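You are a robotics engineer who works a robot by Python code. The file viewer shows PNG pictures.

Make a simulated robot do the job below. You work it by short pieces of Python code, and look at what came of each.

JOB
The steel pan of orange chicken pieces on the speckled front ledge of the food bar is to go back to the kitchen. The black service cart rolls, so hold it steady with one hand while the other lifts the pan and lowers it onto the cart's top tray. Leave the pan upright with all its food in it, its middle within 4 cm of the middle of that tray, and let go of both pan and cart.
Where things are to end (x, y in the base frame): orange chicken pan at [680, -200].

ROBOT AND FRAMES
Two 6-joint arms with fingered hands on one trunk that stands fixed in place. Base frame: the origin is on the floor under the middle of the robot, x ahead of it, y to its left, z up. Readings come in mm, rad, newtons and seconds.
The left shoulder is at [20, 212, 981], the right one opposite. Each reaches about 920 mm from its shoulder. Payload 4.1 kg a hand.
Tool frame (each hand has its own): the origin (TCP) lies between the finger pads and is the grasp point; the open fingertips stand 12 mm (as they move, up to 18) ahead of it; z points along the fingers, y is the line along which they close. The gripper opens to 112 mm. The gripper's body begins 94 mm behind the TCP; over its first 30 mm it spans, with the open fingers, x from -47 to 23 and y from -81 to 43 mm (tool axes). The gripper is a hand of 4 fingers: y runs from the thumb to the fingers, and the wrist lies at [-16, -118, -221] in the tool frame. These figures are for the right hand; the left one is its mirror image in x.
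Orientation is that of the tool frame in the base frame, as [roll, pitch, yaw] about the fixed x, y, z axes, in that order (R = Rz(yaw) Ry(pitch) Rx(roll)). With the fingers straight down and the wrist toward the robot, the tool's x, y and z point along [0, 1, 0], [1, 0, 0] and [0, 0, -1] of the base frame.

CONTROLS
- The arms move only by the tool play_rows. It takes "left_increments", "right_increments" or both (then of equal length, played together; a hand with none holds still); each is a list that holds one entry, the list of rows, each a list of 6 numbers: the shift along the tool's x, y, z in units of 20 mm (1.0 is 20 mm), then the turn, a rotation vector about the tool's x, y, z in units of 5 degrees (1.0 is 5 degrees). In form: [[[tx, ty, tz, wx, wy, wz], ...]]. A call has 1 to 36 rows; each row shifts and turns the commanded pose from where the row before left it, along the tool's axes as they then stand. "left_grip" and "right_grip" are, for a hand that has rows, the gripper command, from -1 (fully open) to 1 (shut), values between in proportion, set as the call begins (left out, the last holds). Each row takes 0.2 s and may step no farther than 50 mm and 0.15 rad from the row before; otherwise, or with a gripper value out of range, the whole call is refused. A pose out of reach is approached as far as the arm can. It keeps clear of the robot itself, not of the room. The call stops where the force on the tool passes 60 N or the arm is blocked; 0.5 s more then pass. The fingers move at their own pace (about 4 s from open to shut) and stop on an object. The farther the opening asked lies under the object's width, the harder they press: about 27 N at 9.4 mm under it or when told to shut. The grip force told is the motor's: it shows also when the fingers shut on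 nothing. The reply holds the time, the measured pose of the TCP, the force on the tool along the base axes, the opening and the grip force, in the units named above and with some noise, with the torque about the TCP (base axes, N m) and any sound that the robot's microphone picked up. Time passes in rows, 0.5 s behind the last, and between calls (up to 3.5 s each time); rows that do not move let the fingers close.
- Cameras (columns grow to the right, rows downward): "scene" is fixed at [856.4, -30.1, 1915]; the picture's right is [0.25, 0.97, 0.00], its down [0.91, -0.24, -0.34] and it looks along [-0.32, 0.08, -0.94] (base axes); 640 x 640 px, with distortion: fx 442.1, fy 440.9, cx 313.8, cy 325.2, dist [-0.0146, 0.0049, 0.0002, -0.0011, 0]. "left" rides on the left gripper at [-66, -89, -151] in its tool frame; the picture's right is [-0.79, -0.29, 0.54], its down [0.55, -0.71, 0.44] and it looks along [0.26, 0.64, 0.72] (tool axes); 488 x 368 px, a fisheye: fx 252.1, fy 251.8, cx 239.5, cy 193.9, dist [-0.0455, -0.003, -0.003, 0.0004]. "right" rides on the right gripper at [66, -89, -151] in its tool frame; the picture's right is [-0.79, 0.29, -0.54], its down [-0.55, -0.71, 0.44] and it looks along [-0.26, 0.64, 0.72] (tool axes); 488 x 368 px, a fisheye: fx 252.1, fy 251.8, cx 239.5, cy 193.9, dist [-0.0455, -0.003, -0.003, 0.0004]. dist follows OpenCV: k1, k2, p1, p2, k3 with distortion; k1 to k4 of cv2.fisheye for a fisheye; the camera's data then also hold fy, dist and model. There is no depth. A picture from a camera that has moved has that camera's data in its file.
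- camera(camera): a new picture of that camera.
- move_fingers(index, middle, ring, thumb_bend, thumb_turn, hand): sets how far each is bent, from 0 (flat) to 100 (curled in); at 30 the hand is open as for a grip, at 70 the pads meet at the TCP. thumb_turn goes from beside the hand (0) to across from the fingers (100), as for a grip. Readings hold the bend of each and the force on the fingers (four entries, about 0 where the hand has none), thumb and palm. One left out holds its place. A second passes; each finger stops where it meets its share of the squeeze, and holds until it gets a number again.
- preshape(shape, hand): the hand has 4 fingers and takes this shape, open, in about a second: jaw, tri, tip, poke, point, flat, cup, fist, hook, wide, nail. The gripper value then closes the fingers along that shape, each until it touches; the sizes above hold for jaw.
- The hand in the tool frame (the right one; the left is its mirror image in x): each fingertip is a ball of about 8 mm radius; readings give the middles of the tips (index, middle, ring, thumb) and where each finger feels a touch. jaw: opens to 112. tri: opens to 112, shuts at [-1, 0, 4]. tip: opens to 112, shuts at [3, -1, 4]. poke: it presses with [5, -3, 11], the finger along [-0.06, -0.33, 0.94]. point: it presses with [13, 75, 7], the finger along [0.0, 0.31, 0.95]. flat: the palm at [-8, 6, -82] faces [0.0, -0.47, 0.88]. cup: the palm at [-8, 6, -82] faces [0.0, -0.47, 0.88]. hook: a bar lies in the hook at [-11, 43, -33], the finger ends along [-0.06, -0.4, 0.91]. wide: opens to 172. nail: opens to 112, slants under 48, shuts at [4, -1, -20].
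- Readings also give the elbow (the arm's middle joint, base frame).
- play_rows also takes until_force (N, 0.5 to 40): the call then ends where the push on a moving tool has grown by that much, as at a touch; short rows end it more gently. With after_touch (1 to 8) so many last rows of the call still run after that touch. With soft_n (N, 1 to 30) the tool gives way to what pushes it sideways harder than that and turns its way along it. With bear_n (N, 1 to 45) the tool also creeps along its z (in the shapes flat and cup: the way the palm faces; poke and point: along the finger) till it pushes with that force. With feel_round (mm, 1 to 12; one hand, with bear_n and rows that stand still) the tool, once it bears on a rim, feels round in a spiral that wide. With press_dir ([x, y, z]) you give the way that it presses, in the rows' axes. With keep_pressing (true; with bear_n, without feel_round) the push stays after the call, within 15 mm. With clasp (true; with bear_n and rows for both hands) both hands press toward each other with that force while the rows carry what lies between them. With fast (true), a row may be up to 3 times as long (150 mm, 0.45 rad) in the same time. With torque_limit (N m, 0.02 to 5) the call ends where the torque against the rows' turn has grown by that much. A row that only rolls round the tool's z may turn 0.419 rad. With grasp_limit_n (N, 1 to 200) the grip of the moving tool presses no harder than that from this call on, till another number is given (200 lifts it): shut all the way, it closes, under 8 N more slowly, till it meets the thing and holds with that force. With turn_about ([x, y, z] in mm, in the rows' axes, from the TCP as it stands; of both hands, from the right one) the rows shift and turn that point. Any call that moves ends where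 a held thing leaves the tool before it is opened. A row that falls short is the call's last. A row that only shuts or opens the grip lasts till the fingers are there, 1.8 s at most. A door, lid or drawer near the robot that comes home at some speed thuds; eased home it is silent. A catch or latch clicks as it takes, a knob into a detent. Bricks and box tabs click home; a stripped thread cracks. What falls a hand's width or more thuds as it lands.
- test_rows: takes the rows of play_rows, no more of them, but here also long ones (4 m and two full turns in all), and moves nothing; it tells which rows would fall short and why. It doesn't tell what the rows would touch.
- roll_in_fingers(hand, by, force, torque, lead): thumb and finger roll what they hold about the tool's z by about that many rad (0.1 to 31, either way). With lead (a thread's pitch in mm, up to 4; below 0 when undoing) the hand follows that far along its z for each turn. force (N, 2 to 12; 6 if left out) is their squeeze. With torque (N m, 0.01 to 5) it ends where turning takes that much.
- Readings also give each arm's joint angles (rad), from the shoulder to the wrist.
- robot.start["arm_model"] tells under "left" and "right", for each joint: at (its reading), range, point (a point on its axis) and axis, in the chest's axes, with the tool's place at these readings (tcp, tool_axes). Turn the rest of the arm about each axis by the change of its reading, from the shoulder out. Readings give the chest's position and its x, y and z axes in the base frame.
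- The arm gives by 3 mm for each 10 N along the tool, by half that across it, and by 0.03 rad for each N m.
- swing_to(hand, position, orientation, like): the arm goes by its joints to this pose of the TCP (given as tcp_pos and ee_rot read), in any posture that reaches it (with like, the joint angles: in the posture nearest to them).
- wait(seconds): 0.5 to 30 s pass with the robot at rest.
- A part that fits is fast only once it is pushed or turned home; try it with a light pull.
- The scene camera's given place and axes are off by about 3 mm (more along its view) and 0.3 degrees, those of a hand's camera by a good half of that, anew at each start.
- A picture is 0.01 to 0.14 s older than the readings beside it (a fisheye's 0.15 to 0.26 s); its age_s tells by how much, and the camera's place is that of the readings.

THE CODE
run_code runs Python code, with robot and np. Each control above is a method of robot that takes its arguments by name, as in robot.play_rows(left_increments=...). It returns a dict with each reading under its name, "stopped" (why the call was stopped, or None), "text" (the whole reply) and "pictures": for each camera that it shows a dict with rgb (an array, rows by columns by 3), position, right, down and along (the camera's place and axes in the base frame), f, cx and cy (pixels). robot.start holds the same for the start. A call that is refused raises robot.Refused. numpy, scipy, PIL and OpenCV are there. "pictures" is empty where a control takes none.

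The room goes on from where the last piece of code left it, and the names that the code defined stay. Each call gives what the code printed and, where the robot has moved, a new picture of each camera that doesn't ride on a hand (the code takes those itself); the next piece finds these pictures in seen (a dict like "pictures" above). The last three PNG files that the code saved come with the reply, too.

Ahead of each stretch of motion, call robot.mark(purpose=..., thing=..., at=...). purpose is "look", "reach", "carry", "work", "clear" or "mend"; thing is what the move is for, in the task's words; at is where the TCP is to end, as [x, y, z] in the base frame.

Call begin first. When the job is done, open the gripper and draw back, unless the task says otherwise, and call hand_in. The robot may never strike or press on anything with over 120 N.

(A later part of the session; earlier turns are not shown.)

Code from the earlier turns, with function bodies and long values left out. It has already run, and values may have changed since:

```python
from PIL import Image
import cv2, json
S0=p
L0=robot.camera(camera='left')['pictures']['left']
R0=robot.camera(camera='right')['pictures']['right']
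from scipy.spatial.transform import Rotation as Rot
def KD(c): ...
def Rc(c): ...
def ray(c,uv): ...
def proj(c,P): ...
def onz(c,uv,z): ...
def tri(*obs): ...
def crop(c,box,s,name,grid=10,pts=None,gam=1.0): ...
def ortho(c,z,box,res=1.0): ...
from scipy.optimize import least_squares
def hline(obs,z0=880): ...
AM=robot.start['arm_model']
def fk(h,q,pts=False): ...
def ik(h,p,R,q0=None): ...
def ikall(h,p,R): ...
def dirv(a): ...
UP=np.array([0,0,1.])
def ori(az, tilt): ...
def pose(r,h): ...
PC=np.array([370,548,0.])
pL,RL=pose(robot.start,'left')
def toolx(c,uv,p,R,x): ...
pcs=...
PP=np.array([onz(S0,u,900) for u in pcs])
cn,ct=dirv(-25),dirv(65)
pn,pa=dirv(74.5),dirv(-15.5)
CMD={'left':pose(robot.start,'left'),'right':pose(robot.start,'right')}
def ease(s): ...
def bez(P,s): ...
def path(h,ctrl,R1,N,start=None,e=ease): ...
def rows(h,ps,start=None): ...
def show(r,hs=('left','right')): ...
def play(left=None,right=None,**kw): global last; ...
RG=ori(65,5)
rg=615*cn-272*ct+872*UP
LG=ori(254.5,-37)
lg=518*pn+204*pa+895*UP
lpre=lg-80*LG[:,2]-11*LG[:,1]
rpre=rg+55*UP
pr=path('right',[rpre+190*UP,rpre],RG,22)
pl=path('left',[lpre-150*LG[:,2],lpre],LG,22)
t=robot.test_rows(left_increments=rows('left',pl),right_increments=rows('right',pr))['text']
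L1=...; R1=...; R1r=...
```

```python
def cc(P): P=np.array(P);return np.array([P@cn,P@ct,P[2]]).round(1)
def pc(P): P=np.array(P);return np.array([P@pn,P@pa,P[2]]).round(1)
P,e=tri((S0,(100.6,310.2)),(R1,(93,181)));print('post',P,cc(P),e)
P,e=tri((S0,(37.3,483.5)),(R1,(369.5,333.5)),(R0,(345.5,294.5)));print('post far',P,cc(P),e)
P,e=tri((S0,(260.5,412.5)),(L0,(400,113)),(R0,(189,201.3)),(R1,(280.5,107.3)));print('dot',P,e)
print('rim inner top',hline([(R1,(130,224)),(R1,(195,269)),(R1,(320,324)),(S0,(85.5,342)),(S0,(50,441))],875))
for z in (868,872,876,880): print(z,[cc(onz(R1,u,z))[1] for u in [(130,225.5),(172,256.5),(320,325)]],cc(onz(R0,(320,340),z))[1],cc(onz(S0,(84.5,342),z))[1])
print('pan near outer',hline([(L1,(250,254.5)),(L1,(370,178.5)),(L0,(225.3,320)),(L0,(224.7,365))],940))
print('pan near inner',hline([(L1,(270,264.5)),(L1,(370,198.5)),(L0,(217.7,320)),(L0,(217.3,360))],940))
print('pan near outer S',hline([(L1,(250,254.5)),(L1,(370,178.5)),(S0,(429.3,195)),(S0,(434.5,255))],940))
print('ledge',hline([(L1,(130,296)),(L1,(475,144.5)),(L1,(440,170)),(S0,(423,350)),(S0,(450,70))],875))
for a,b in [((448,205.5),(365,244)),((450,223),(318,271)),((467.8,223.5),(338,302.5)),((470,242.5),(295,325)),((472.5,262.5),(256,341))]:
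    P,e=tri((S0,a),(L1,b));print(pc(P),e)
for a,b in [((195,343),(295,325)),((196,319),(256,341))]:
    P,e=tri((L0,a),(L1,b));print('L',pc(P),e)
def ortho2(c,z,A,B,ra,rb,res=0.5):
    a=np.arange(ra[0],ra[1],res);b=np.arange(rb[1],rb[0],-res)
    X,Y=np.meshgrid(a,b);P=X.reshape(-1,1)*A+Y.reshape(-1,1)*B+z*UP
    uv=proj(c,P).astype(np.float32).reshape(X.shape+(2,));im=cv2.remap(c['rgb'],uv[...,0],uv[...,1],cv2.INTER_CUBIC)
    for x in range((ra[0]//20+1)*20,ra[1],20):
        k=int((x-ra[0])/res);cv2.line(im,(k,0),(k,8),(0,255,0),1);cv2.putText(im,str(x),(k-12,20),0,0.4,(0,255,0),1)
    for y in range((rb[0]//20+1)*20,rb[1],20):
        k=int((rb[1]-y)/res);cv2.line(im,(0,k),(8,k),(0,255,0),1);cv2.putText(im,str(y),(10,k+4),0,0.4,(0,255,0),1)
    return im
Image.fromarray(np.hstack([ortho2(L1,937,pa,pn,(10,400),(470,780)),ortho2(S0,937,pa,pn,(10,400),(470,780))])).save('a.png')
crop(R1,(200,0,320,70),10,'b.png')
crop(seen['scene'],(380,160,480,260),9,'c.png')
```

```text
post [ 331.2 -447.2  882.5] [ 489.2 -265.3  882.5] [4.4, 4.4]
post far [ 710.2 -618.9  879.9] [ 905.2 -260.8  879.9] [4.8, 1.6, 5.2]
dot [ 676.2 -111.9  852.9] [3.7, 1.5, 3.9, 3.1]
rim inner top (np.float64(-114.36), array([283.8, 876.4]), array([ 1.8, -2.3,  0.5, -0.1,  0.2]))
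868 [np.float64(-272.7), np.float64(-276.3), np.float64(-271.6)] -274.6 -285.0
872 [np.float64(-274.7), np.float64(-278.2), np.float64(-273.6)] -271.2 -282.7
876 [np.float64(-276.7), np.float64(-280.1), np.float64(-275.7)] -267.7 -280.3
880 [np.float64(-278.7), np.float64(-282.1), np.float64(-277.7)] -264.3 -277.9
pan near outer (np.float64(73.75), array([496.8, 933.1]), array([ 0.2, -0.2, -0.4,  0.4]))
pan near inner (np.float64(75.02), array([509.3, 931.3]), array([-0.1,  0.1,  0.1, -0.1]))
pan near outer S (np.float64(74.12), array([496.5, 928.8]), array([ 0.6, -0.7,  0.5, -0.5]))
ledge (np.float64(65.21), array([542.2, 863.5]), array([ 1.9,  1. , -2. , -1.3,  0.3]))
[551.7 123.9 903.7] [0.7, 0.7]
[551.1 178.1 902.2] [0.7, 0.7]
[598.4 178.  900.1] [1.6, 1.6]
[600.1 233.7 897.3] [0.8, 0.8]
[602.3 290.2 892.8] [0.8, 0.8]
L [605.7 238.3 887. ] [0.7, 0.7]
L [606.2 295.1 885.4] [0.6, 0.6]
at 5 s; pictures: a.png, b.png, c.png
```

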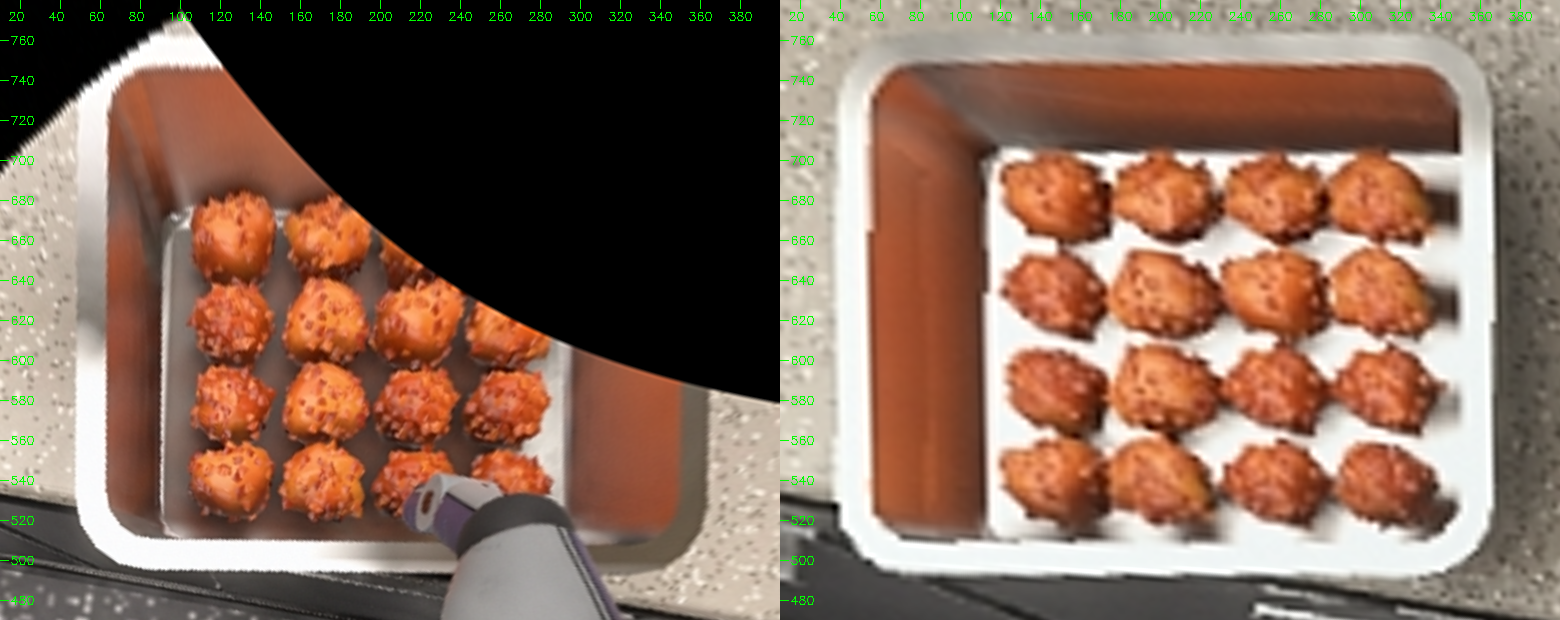

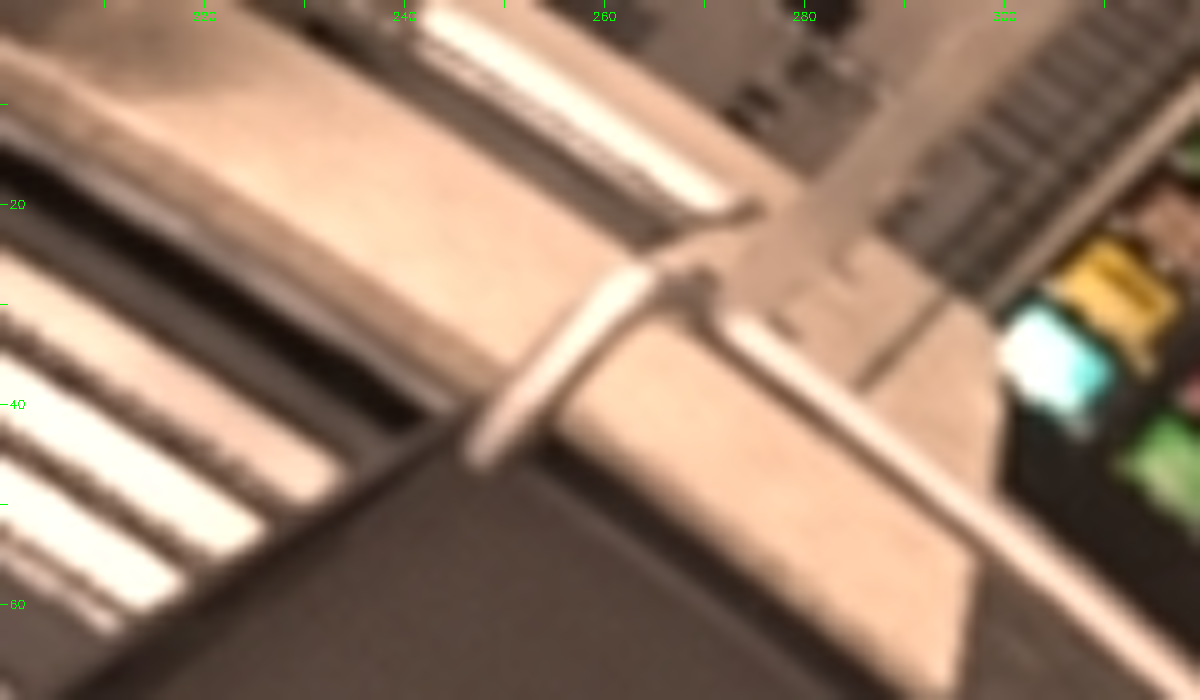

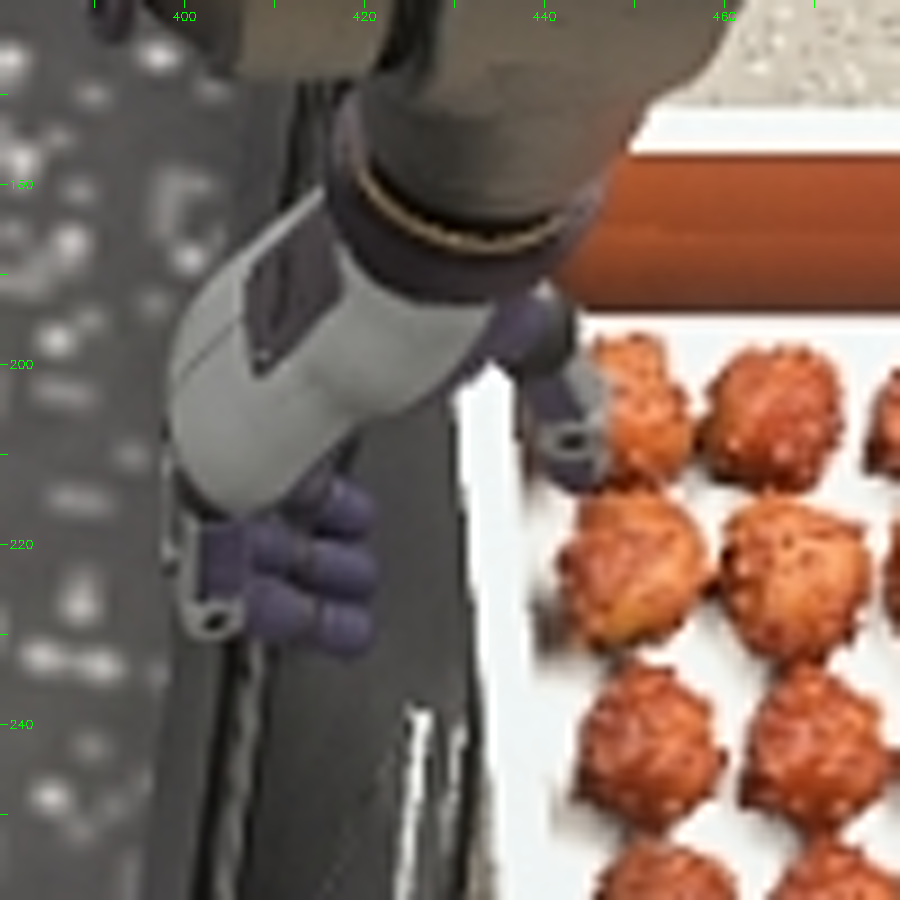

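```python
S1=seen['scene']
print('ledge',hline([(L1,(130,296)),(L1,(475,144.5)),(L1,(440,170)),(R1,(220,15.3)),(R1,(245,32.5))],875))
print('ledge',hline([(S0,(423,350)),(S0,(450,70)),(R1,(220,15.3)),(R1,(245,32.5))],875))
p1,Rl1=pose(R1r,'left');p1r,Rr1=pose(R1r,'right')
print('IP hub open',toolx(L0,(273,310),pL,RL,-10),' now',toolx(L1,(264,291),p1,Rl1,-10),toolx(R1,(217,285.5),p1r,Rr1,10))
for nm,u,x in [('IP',(443,208.5),9),('tip',(443.5,211),0),('MCP',(440.5,196.5),0),('ringPIP',(403.5,228.5),41),('ringtip',(418,229.5),31)]:
    print(nm,toolx(S1,u,p1,Rl1,x))
print(proj(S1,p1+np.array(R1r['left_fingertips'])@Rl1.T))
for nm,a,b in [('IP',(443.5,206.5),(255,293)),('MCP',(440.5,196.5),(217,292))]:
    P,e=tri((S1,a),(L1,b));print(nm,Rl1.T@(P-p1),e)
print('floor edge near/rear',[pc(onz(L1,u,868)) for u in [(378,198),(405,235),(430,312),(427,326)]])
```

```text
ledge (np.float64(64.97), array([541.1, 867.1]), array([ 0.2,  1.6, -1.7, -1.8,  1.9]))
ledge (np.float64(65.31), array([542.2, 866.3]), array([-0.1,  0.1, -1.9,  1.9]))
IP hub open [-10.    -56.733 -17.773]  now [-10.    -43.952 -14.387] [ 10.    -40.532 -17.396]
IP [  9.    -46.544 -32.913]
tip [  0.    -39.091  -9.078]
MCP [  0.    -55.721 -69.004]
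ringPIP [ 41.     47.74  -54.701]
ringtip [ 31.     27.362 -14.668]
[[418.121 219.93 ]
 [418.607 226.434]
 [417.958 232.879]
 [443.326 213.754]]
IP [ -5.834 -43.692 -18.588] [0.2, 0.2]
MCP [ -7.366 -51.028 -59.552] [1.4, 1.4]
floor edge near/rear [array([530.1,  82.4, 868. ]), array([587.6,  73.7, 868. ]), array([720.7,  79.8, 868. ]), array([743.7,  90.5, 868. ])]
at 5 s; pictures: none, as the robot has not moved
```

```python
rg=615*cn-274.5*ct+867.5*UP
LG=ori(254.5,-45); lg=516.5*pn+205*pa+890*UP
robot.mark(purpose='reach',thing='black service cart rim (right hand) and orange chicken pan (left hand)',at=rg.round().tolist())
pl=path('left',[lg-25*LG[:,2]-14*LG[:,1],lg],LG,8)
pr=path('right',[rg],RG,8)
r=play(pl,pr,left_grip=0.15,right_grip=0.5); show(r)
if not r['stopped'] and np.linalg.norm(r['right_wrist_force'])<8:
    robot.mark(purpose='work',thing='hold the black service cart steady',at=rg.round().tolist())
    r=play(None,[CMD['right']]*3,right_grip=1); show(r,('right',))
L2=robot.camera(camera='left')['pictures']['left'];R2=robot.camera(camera='right')['pictures']['right']
crop(L2,(100,100,488,368),3,'a.png');crop(R2,(50,120,400,368),3,'b.png',gam=0.7)
```

```text
t 6.7 stopped None
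left_tcp_pos: [337.7, 445.2, 887.6]
left_ee_rot: [-2.354, 0.004, -0.273]
left_wrist_force: [0.6, 0.5, 0.5]
left_wrist_torque: [0.03, 0.02, -0.04]
left_grip_width: 48.3
left_gripper_force: 0.0
left_shape: jaw
left_bend: [53.0, 53.0, 53.0, 52.0, 100.0]
left_finger forces: [0.0, 0.0, 0.0, 0.0, 0.1, 0.0]
left_fingertips: [[-9.0, 31.2, 4.2], [10.9, 31.9, 4.0], [30.3, 31.6, -0.3], [0.2, -32.2, 3.0]]
left_joint angles: [0.162, 0.145, 0.0, 2.33, -0.782, 0.705, -1.396]
left_elbow: [105.4, 351.9, 1319.7]
right_tcp_pos: [441.9, -508.4, 867.1]
right_ee_rot: [3.058, 0.002, 2.703]
right_wrist_force: [-0.7, 0.8, -0.6]
right_wrist_torque: [0.02, -0.02, -0.01]
right_grip_width: 28.6
right_gripper_force: 0.1
right_shape: jaw
right_bend: [60.0, 60.0, 60.0, 60.0, 100.0]
right_finger forces: [0.0, 0.1, 0.1, 0.1, 0.0, 0.0]
right_fingertips: [[7.8, 21.7, 3.3], [-11.1, 21.3, 3.9], [-29.8, 22.1, 0.3], [0.1, -23.1, 3.3]]
right_joint angles: [0.663, 0.623, 0.0, 1.136, 0.442, 1.368, -1.937]
right_elbow: [214.2, -448.8, 1194.2]
left joints allow a turn about the tool's z of: [2.269, -0.524]
right joints allow a turn about the tool's z of: [1.222, -1.396]
t 8.9 stopped None
right_tcp_pos: [441.9, -508.5, 867.2]
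right_ee_rot: [3.058, 0.002, 2.706]
right_wrist_force: [-1.2, -0.6, 0.7]
right_mean force: [-0.12, 0.05, 0.03]
right_wrist_torque: [0.01, -0.02, 0.1]
right_grip_width: 0.7
right_gripper_force: 26.3
right_shape: jaw
right_bend: [71.0, 71.0, 71.0, 68.0, 100.0]
right_finger forces: [15.5, 5.2, 4.3, 0.0, 25.9, 0.0]
right_fingertips: [[6.3, 4.7, 3.4], [-10.5, 5.6, 2.9], [-28.9, 6.0, 1.9], [-0.2, -11.2, 2.7]]
right_touch: [[5.7, 1.3, 4.1], [-11.2, 0.1, 3.5], [-28.9, 0.7, 0.1], [-0.1, -4.4, 3.0]]
right_joint angles: [0.661, 0.623, 0.0, 1.134, 0.44, 1.37, -1.939]
right_elbow: [215.5, -451.4, 1194.4]
right joints allow a turn about the tool's z of: [1.222, -1.396]
at 9 s; pictures: scene, a.png, b.png
```

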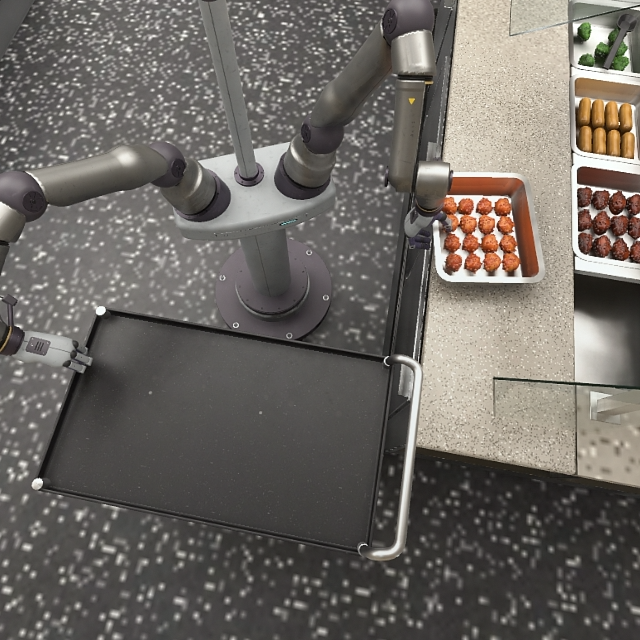

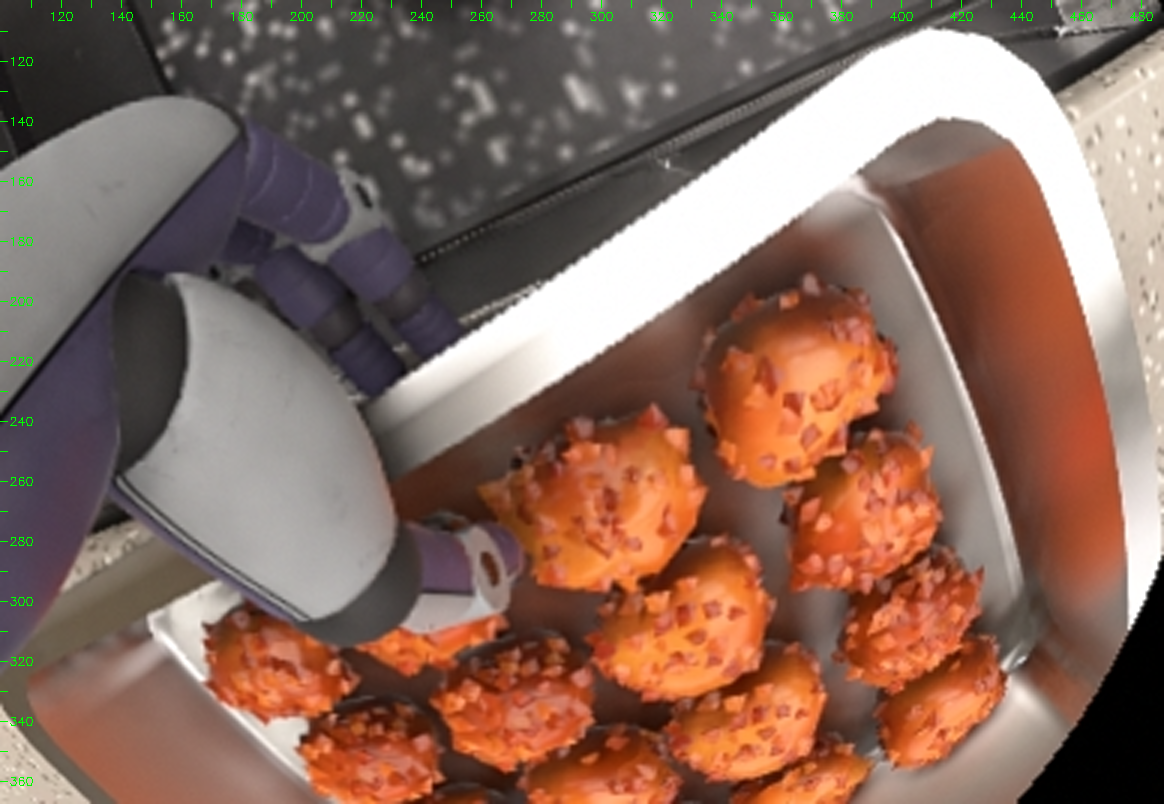

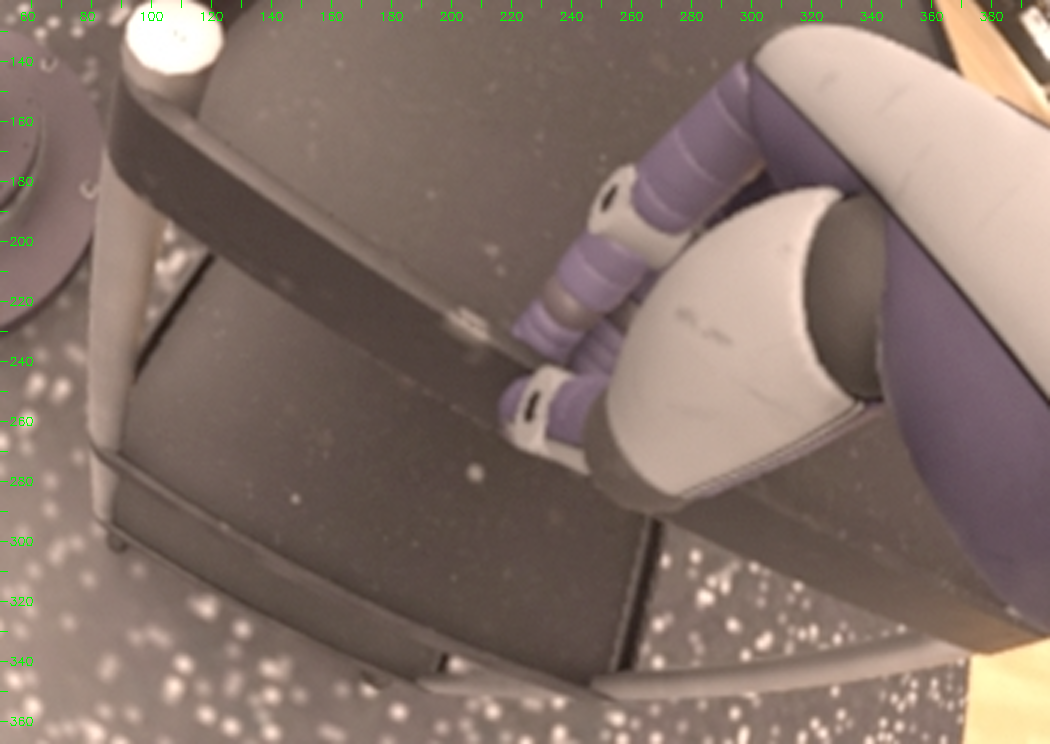

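```python
p2,Rl2=pose(last,'left');p2r,Rr2=pose(last,'right')
print(pc(p2),last['left_tcp_pos'])
print('IP shut',toolx(R2,(227,255),p2r,Rr2,10),'PIP',toolx(R2,(253,185),p2r,Rr2,20), 'MCP',[toolx(R2,(262,270),p2r,Rr2,x) for x in (0,5,10)])
print('outer',hline([(L2,(240,220.5)),(L2,(370,130.5)),(L0,(225.3,320)),(L0,(224.7,365))],932))
print('outer12',hline([(L2,(240,220.5)),(L2,(370,130.5)),(L1,(250,254.5)),(L1,(370,178.5))],932))
Image.fromarray(np.hstack([ortho2(L1,932,pa,pn,(10,400),(470,780)),ortho2(L2,932,pa,pn,(10,400),(470,780))])).save('a.png')
Image.fromarray(np.hstack([ortho2(L1,869,pa,pn,(10,400),(470,780)),ortho2(L2,869,pa,pn,(10,400),(470,780))])).save('b.png')
```

```text
[518.8 206.5 887.7] [337.6, 444.8, 887.7]
IP shut [ 10.    -19.452 -16.618] PIP [ 20.     21.028 -40.806] MCP [array([  0.   , -32.301, -46.056]), array([  5.   , -36.715, -54.076]), array([ 10.   , -41.13 , -62.096])]
outer (np.float64(74.47), array([494.8, 931.6]), array([-0.,  0.,  0., -0.]))
outer12 (np.float64(73.66), array([ 485.2, 1006.2]), array([-0.4,  0.1,  0.2,  0. ]))
at 9 s; pictures: a.png, b.png
```

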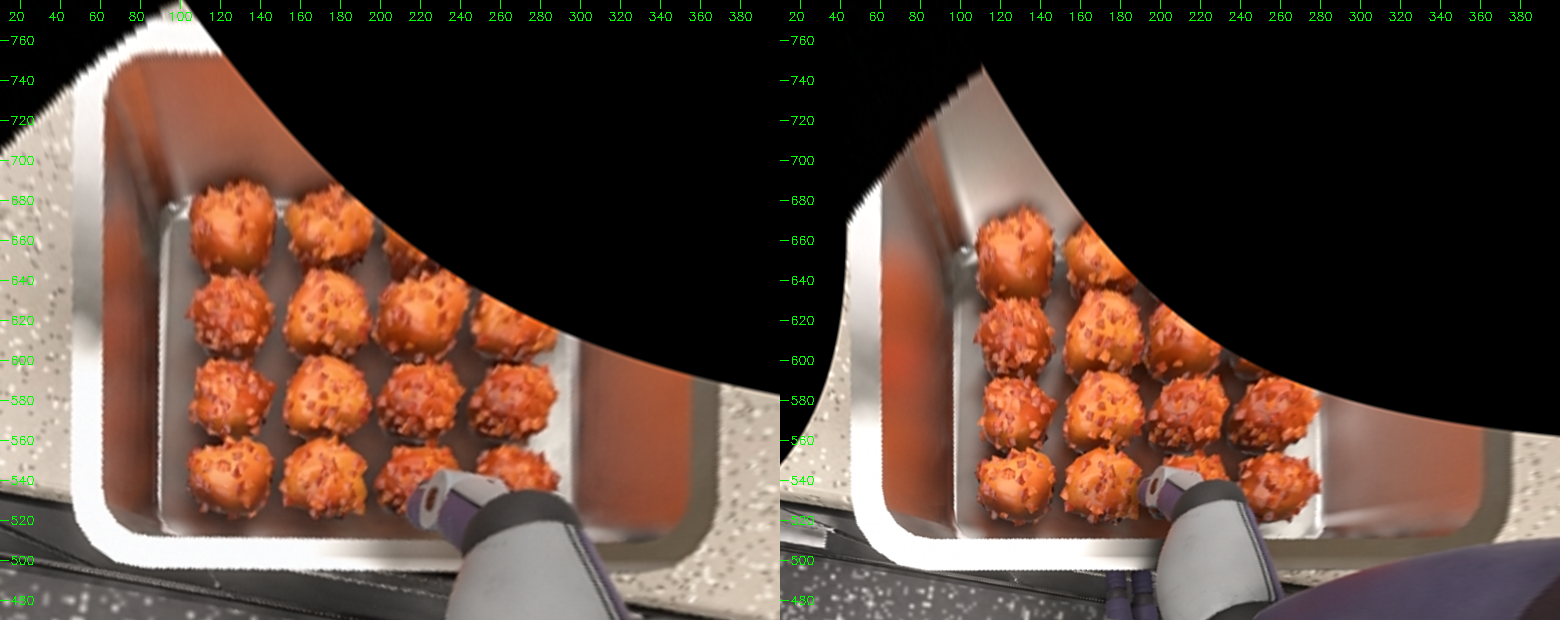

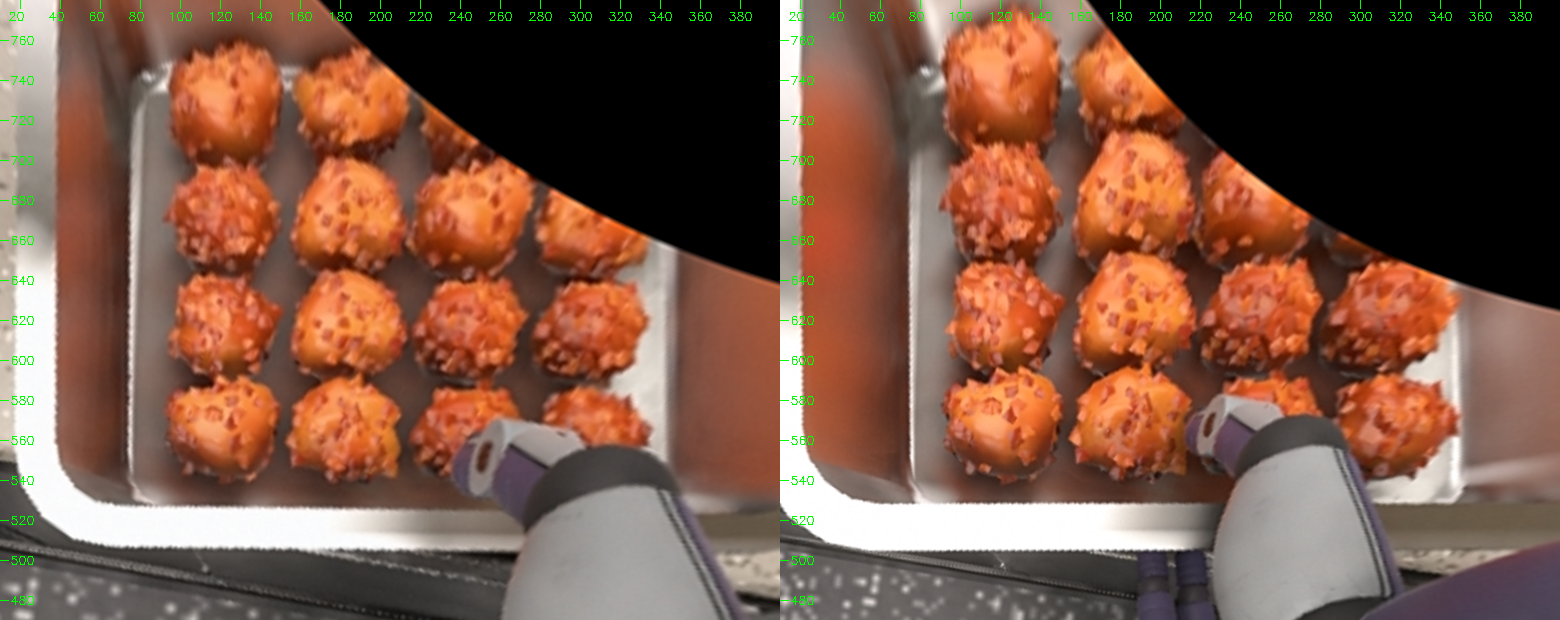

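```python
LG=ori(254.5,-40); lg=516*pn+205*pa+890.5*UP
robot.mark(purpose='reach',thing='orange chicken pan',at=lg.round().tolist())
pl=path('left',[lg],LG,4)
r=play(pl+[pl[-1]]*7,None,left_grip=1); show(r,('left',)); R3r=r
L3=robot.camera(camera='left')['pictures']['left']
crop(L3,(100,100,488,368),3,'a.png')
Image.fromarray(np.hstack([ortho2(L2,932,pa,pn,(10,400),(470,780)),ortho2(L3,932,pa,pn,(10,400),(470,780))])).save('b.png')
```

```text
t 11.3 stopped None
left_tcp_pos: [335.1, 442.6, 889.6]
left_ee_rot: [-2.474, 0.002, -0.278]
left_wrist_force: [0.9, 0.8, 1.5]
left_mean force: [0.12, -0.15, 0.13]
left_wrist_torque: [-1.09, 0.43, -0.11]
left_grip_width: 16.0
left_gripper_force: 27.0
left_shape: jaw
left_bend: [67.0, 67.0, 69.0, 65.0, 100.0]
left_finger forces: [14.5, 6.8, 3.5, 0.1, 26.6, 0.0]
left_fingertips: [[-6.8, 12.4, 3.3], [11.1, 13.0, 2.8], [29.2, 10.0, -0.6], [-0.4, -6.3, -0.8]]
left_touch: [[-6.0, 9.2, 6.0], [11.1, 8.3, 6.1], [28.6, 5.7, 2.1], [-1.5, -21.7, -40.4]]
left_joint angles: [0.197, 0.15, 0.0, 2.22, -0.538, 0.766, -1.656]
left_elbow: [109.3, 353.7, 1313.3]
left joints allow a turn about the tool's z of: [2.269, -0.524]
at 11 s; pictures: scene, a.png, b.png
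```

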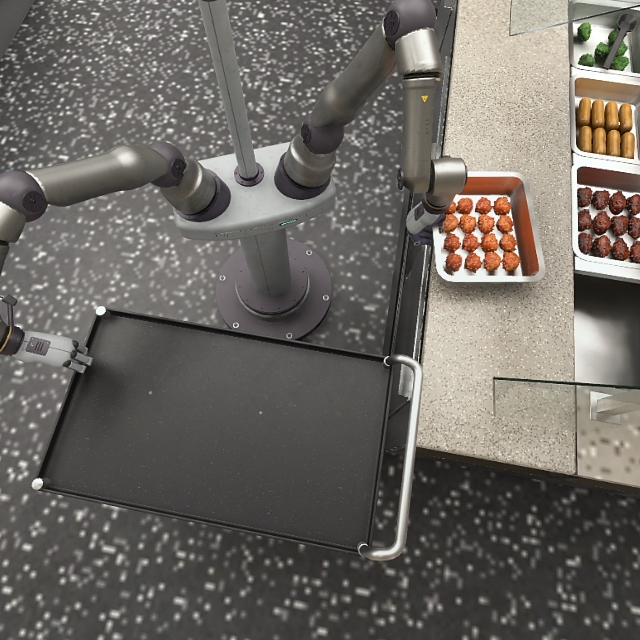

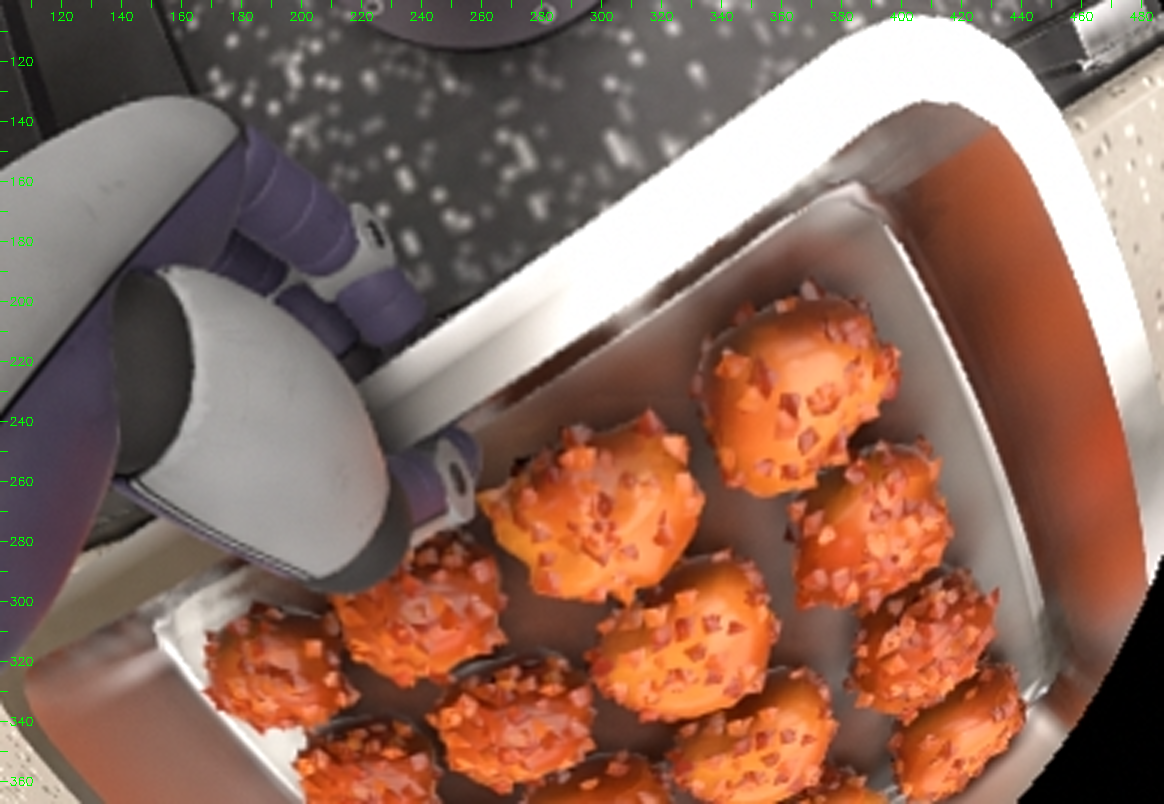

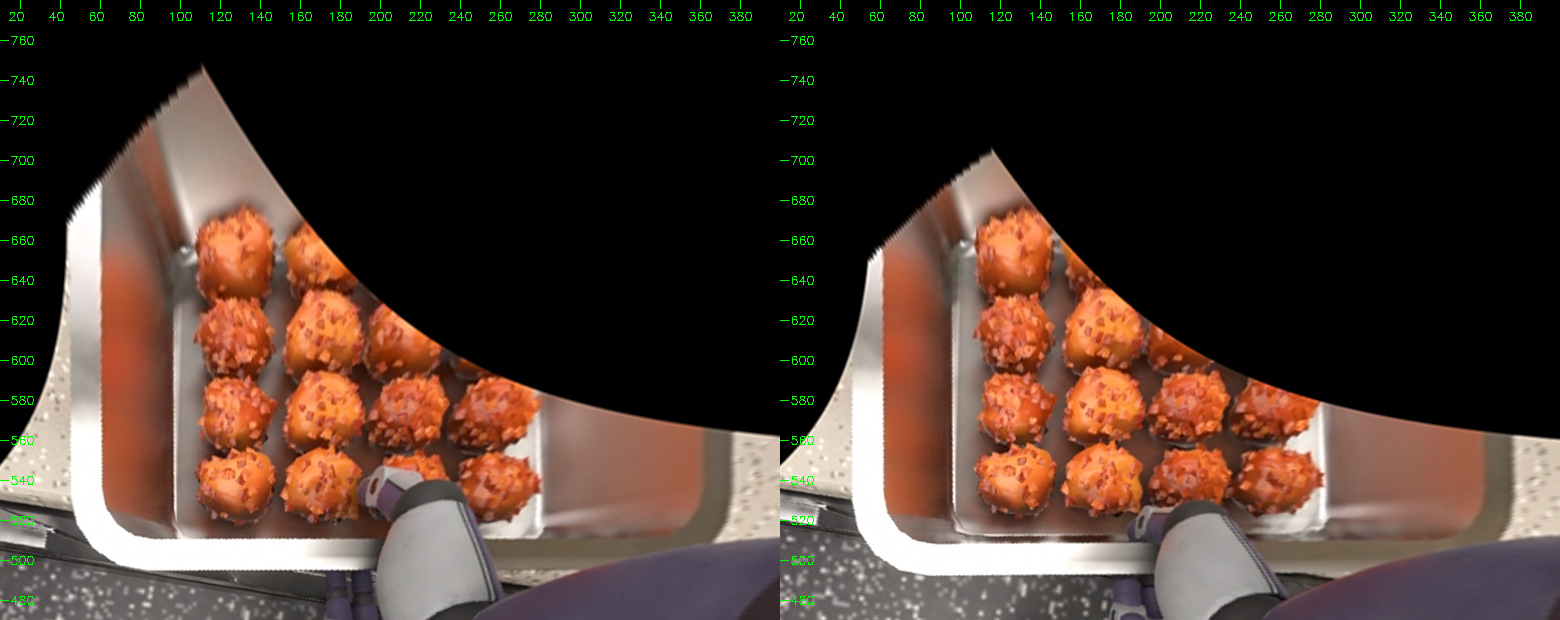

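```python
TGT=np.array([679,-202,0.])
robot.mark(purpose='carry',thing='orange chicken pan',at=(TGT-112*cn+876*UP).round().tolist())
pl=path('left',[lg+16*UP],ori(254.5,-43),6)
r=play(pl+[pl[-1]]*2,None); show(r,('left',)); R4r=r
L4=robot.camera(camera='left')['pictures']['left']
crop(L4,(100,100,488,368),3,'a.png')
```

```text
t 13.0 stopped None
left_tcp_pos: [337.3, 442.7, 905.2]
left_ee_rot: [-2.422, -0.005, -0.274]
left_wrist_force: [1.3, -1.9, -3.2]
left_mean force: [1.01, -1.78, -3.37]
left_wrist_torque: [-1.04, 0.09, 0.02]
left_grip_width: 15.2
left_gripper_force: 26.9
left_shape: jaw
left_bend: [67.0, 69.0, 71.0, 66.0, 100.0]
left_finger forces: [18.9, 7.8, 0.9, 0.0, 24.9, 0.0]
left_fingertips: [[-6.4, 13.5, 4.1], [10.5, 10.7, 1.8], [28.7, 6.8, -0.6], [-2.5, -7.2, 0.6]]
left_touch: [[-7.4, 10.4, 6.1], [8.6, 8.0, 8.7], [27.8, 0.5, 1.7], [-1.1, -15.8, -26.6]]
left_joint angles: [0.161, 0.117, 0.0, 2.239, -0.599, 0.784, -1.58]
left_elbow: [101.0, 349.1, 1318.2]
left joints allow a turn about the tool's z of: [2.269, -0.524]
at 13 s; pictures: scene, a.png
```

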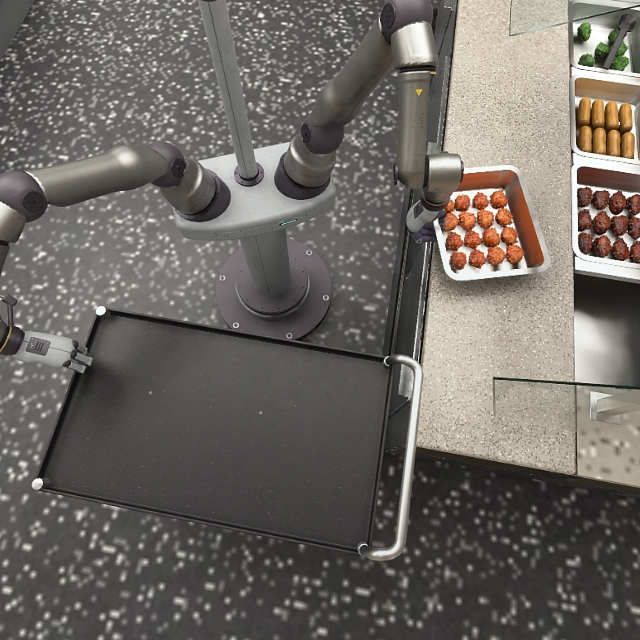

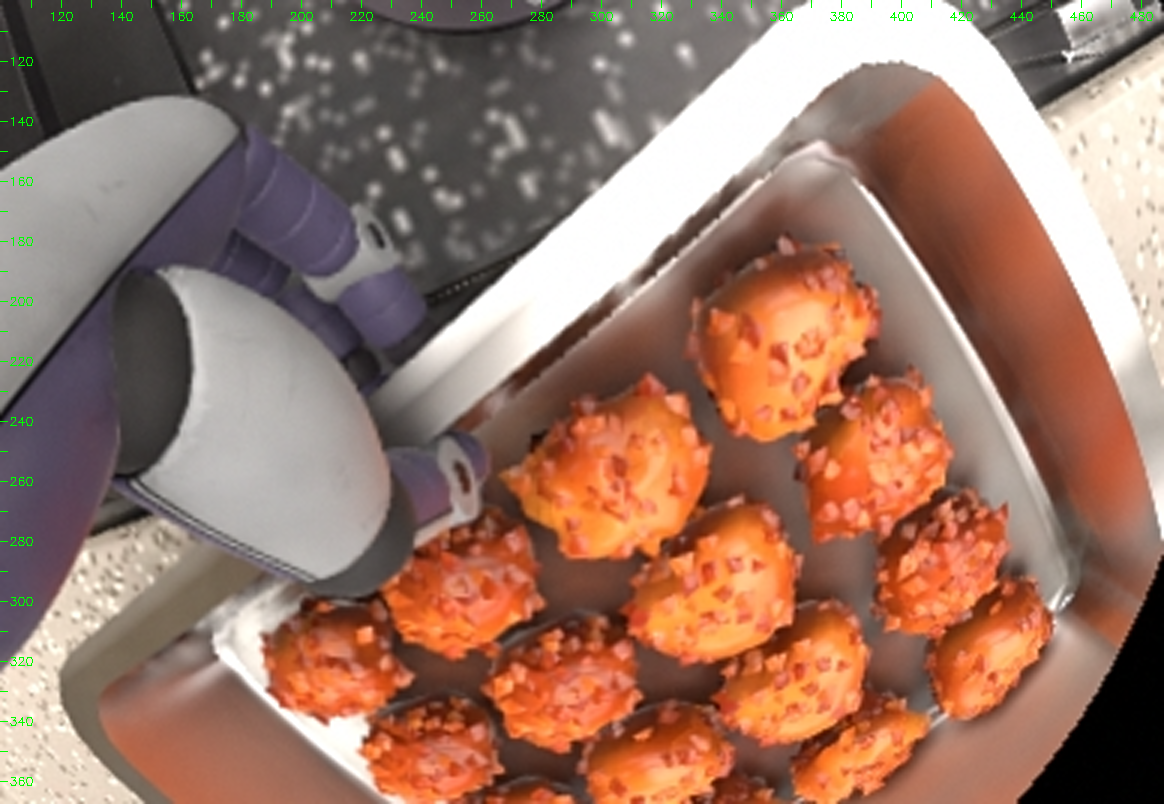

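```python
S4=seen['scene']
def rrect(ha,hn,r,z,N=400):
    pts=[]
    for k,(sa,sn) in enumerate([(1,1),(-1,1),(-1,-1),(1,-1)]):
        for t in np.linspace(k*np.pi/2,(k+1)*np.pi/2,12): pts.append([sa*(ha-r)+r*np.cos(t),sn*(hn-r)+r*np.sin(t),z])
    pts=np.array(pts+[pts[0]]); s=np.r_[0,np.cumsum(np.linalg.norm(np.diff(pts,axis=0),axis=1))]
    u=np.linspace(0,s[-1],N); return np.c_[[np.interp(u,s,pts[:,i]) for i in range(3)]].T
MOD={'o':rrect(164.5,134.5,42,65),'i':rrect(149.5,119.5,27,65),'f':rrect(136,106,12,3)}
B0=np.array([pa,pn,UP]).T
def panT(x): return B0@np.array(x[:3]), B0@Rot.from_euler('xyz',x[3:],degrees=True).as_matrix()
def fitpan(obs,x0):
    def res(x):
        p,R=panT(x);out=[]
        for c,k,uvs in obs:
            uv=proj(c,p+MOD[k]@R.T);A=uv[:-1];D=np.diff(uv,axis=0)
            for u in uvs:
                t=np.clip(((u-A)*D).sum(1)/(D*D).sum(1),0,1);e=u-A-t[:,None]*D;i=np.argmin((e*e).sum(1))
                out.append((e[i,0]*D[i,1]-e[i,1]*D[i,0])/np.linalg.norm(D[i]))
        return out
    s=least_squares(res,x0,diff_step=None);return s.x,s.fun.round(1)
def over(c,x): p,R=panT(x);return np.vstack([proj(c,p+MOD[k][::2]@R.T) for k in MOD])
f3=lambda L:[np.array([100+(a+.5)/3-.5,100+(b+.5)/3-.5]) for a,b in L]
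x2,e=fitpan([(L2,'o',f3([(420,362),(810,92),(1090,170),(1160,470),(60,618)])),(L2,'i',f3([(450,446),(800,215),(1070,280),(1126,570),(60,655),(90,765)])),(L2,'f',f3([(950,330),(1012,560),(200,690)]))],[208,629,867,0,0,0]);print(x2,e)
x3,e=fitpan([(L3,'o',f3([(420,338),(780,88),(1090,200),(1140,480),(60,592)])),(L3,'i',f3([(450,419),(790,193),(1070,270),(1140,570),(60,648),(90,770)])),(L3,'f',f3([(950,335),(1025,570),(200,690),(750,243)]))],x2);print(x3,e)
x4,e=fitpan([(L4,'o',f3([(420,347),(730,70),(1050,130),(1155,390),(140,582),(61,690),(120,780)])),(L4,'i',f3([(470,405),(770,135),(1030,220),(1125,540),(170,638),(160,780)])),(L4,'f',f3([(950,300),(1060,520),(270,712),(700,238)]))],x2);print(x4,e)
crop(L4,(100,60,488,368),3,'a.png',pts=over(L4,x4));crop(S4,(395,150,575,300),6,'b.png',pts=over(S4,x4))
for x,r in ((x3,R3r),(x4,R4r)):
    p,R=panT(x);pt,Rt=pose(r,'left')
    print('tips in pan',((pt+np.array(r['left_fingertips'])@Rt.T-p)@R).round(1).tolist());print('touch',((pt+np.array(r['left_touch'])@Rt.T-p)@R).round(1).tolist())
    print('floor corners z',[(p+R@[a,b,0])[2].round(1) for a,b in [(-132,-103),(132,-103),(132,103),(-132,103)]])
```

```text
[212.866 627.762 868.678  -1.57    2.948   1.273] [-1.8  0.4 -0.  -0.8  4.7 -1.   0.6  0.  -0.2 -2.3  2.6 -2.2  3.3 -3. ]
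[206.436 626.276 857.343  -2.4    -4.28   -0.039] [-3.  -2.5 -1.6  5.8  2.6 -0.6  1.8 -1.1 -1.6  0.3  1.9 -1.4  1.  -1.7  3.1]
[202.257 630.074 869.196  -1.309   4.194   7.04 ] [ 0.2  0.6 -1.6  0.3 -0.8  1.3 -1.2 -0.2 -2.9 -0.6  7.8  1.8  2.  -3.2 -2.7 -3.5  2.2]
tips in pan [[-6.9, -118.7, 17.6], [10.9, -119.6, 16.2], [29.3, -119.6, 19.4], [0.7, -107.2, 32.4]]
touch [[-6.1, -114.5, 17.6], [11.0, -113.8, 16.8], [28.8, -114.5, 20.2], [2.6, -121.3, 72.4]]
floor corners z [np.float64(851.8), np.float64(871.5), np.float64(862.9), np.float64(843.2)]
tips in pan [[-18.4, -120.1, 20.0], [-1.9, -121.8, 24.8], [15.9, -122.8, 30.6], [-14.1, -107.8, 36.9]]
touch [[-19.0, -116.4, 20.5], [-2.7, -114.9, 21.5], [15.6, -116.6, 33.1], [-16.2, -119.9, 62.7]]
floor corners z [np.float64(881.2), np.float64(861.9), np.float64(857.2), np.float64(876.5)]
at 13 s; pictures: a.png, b.png
```

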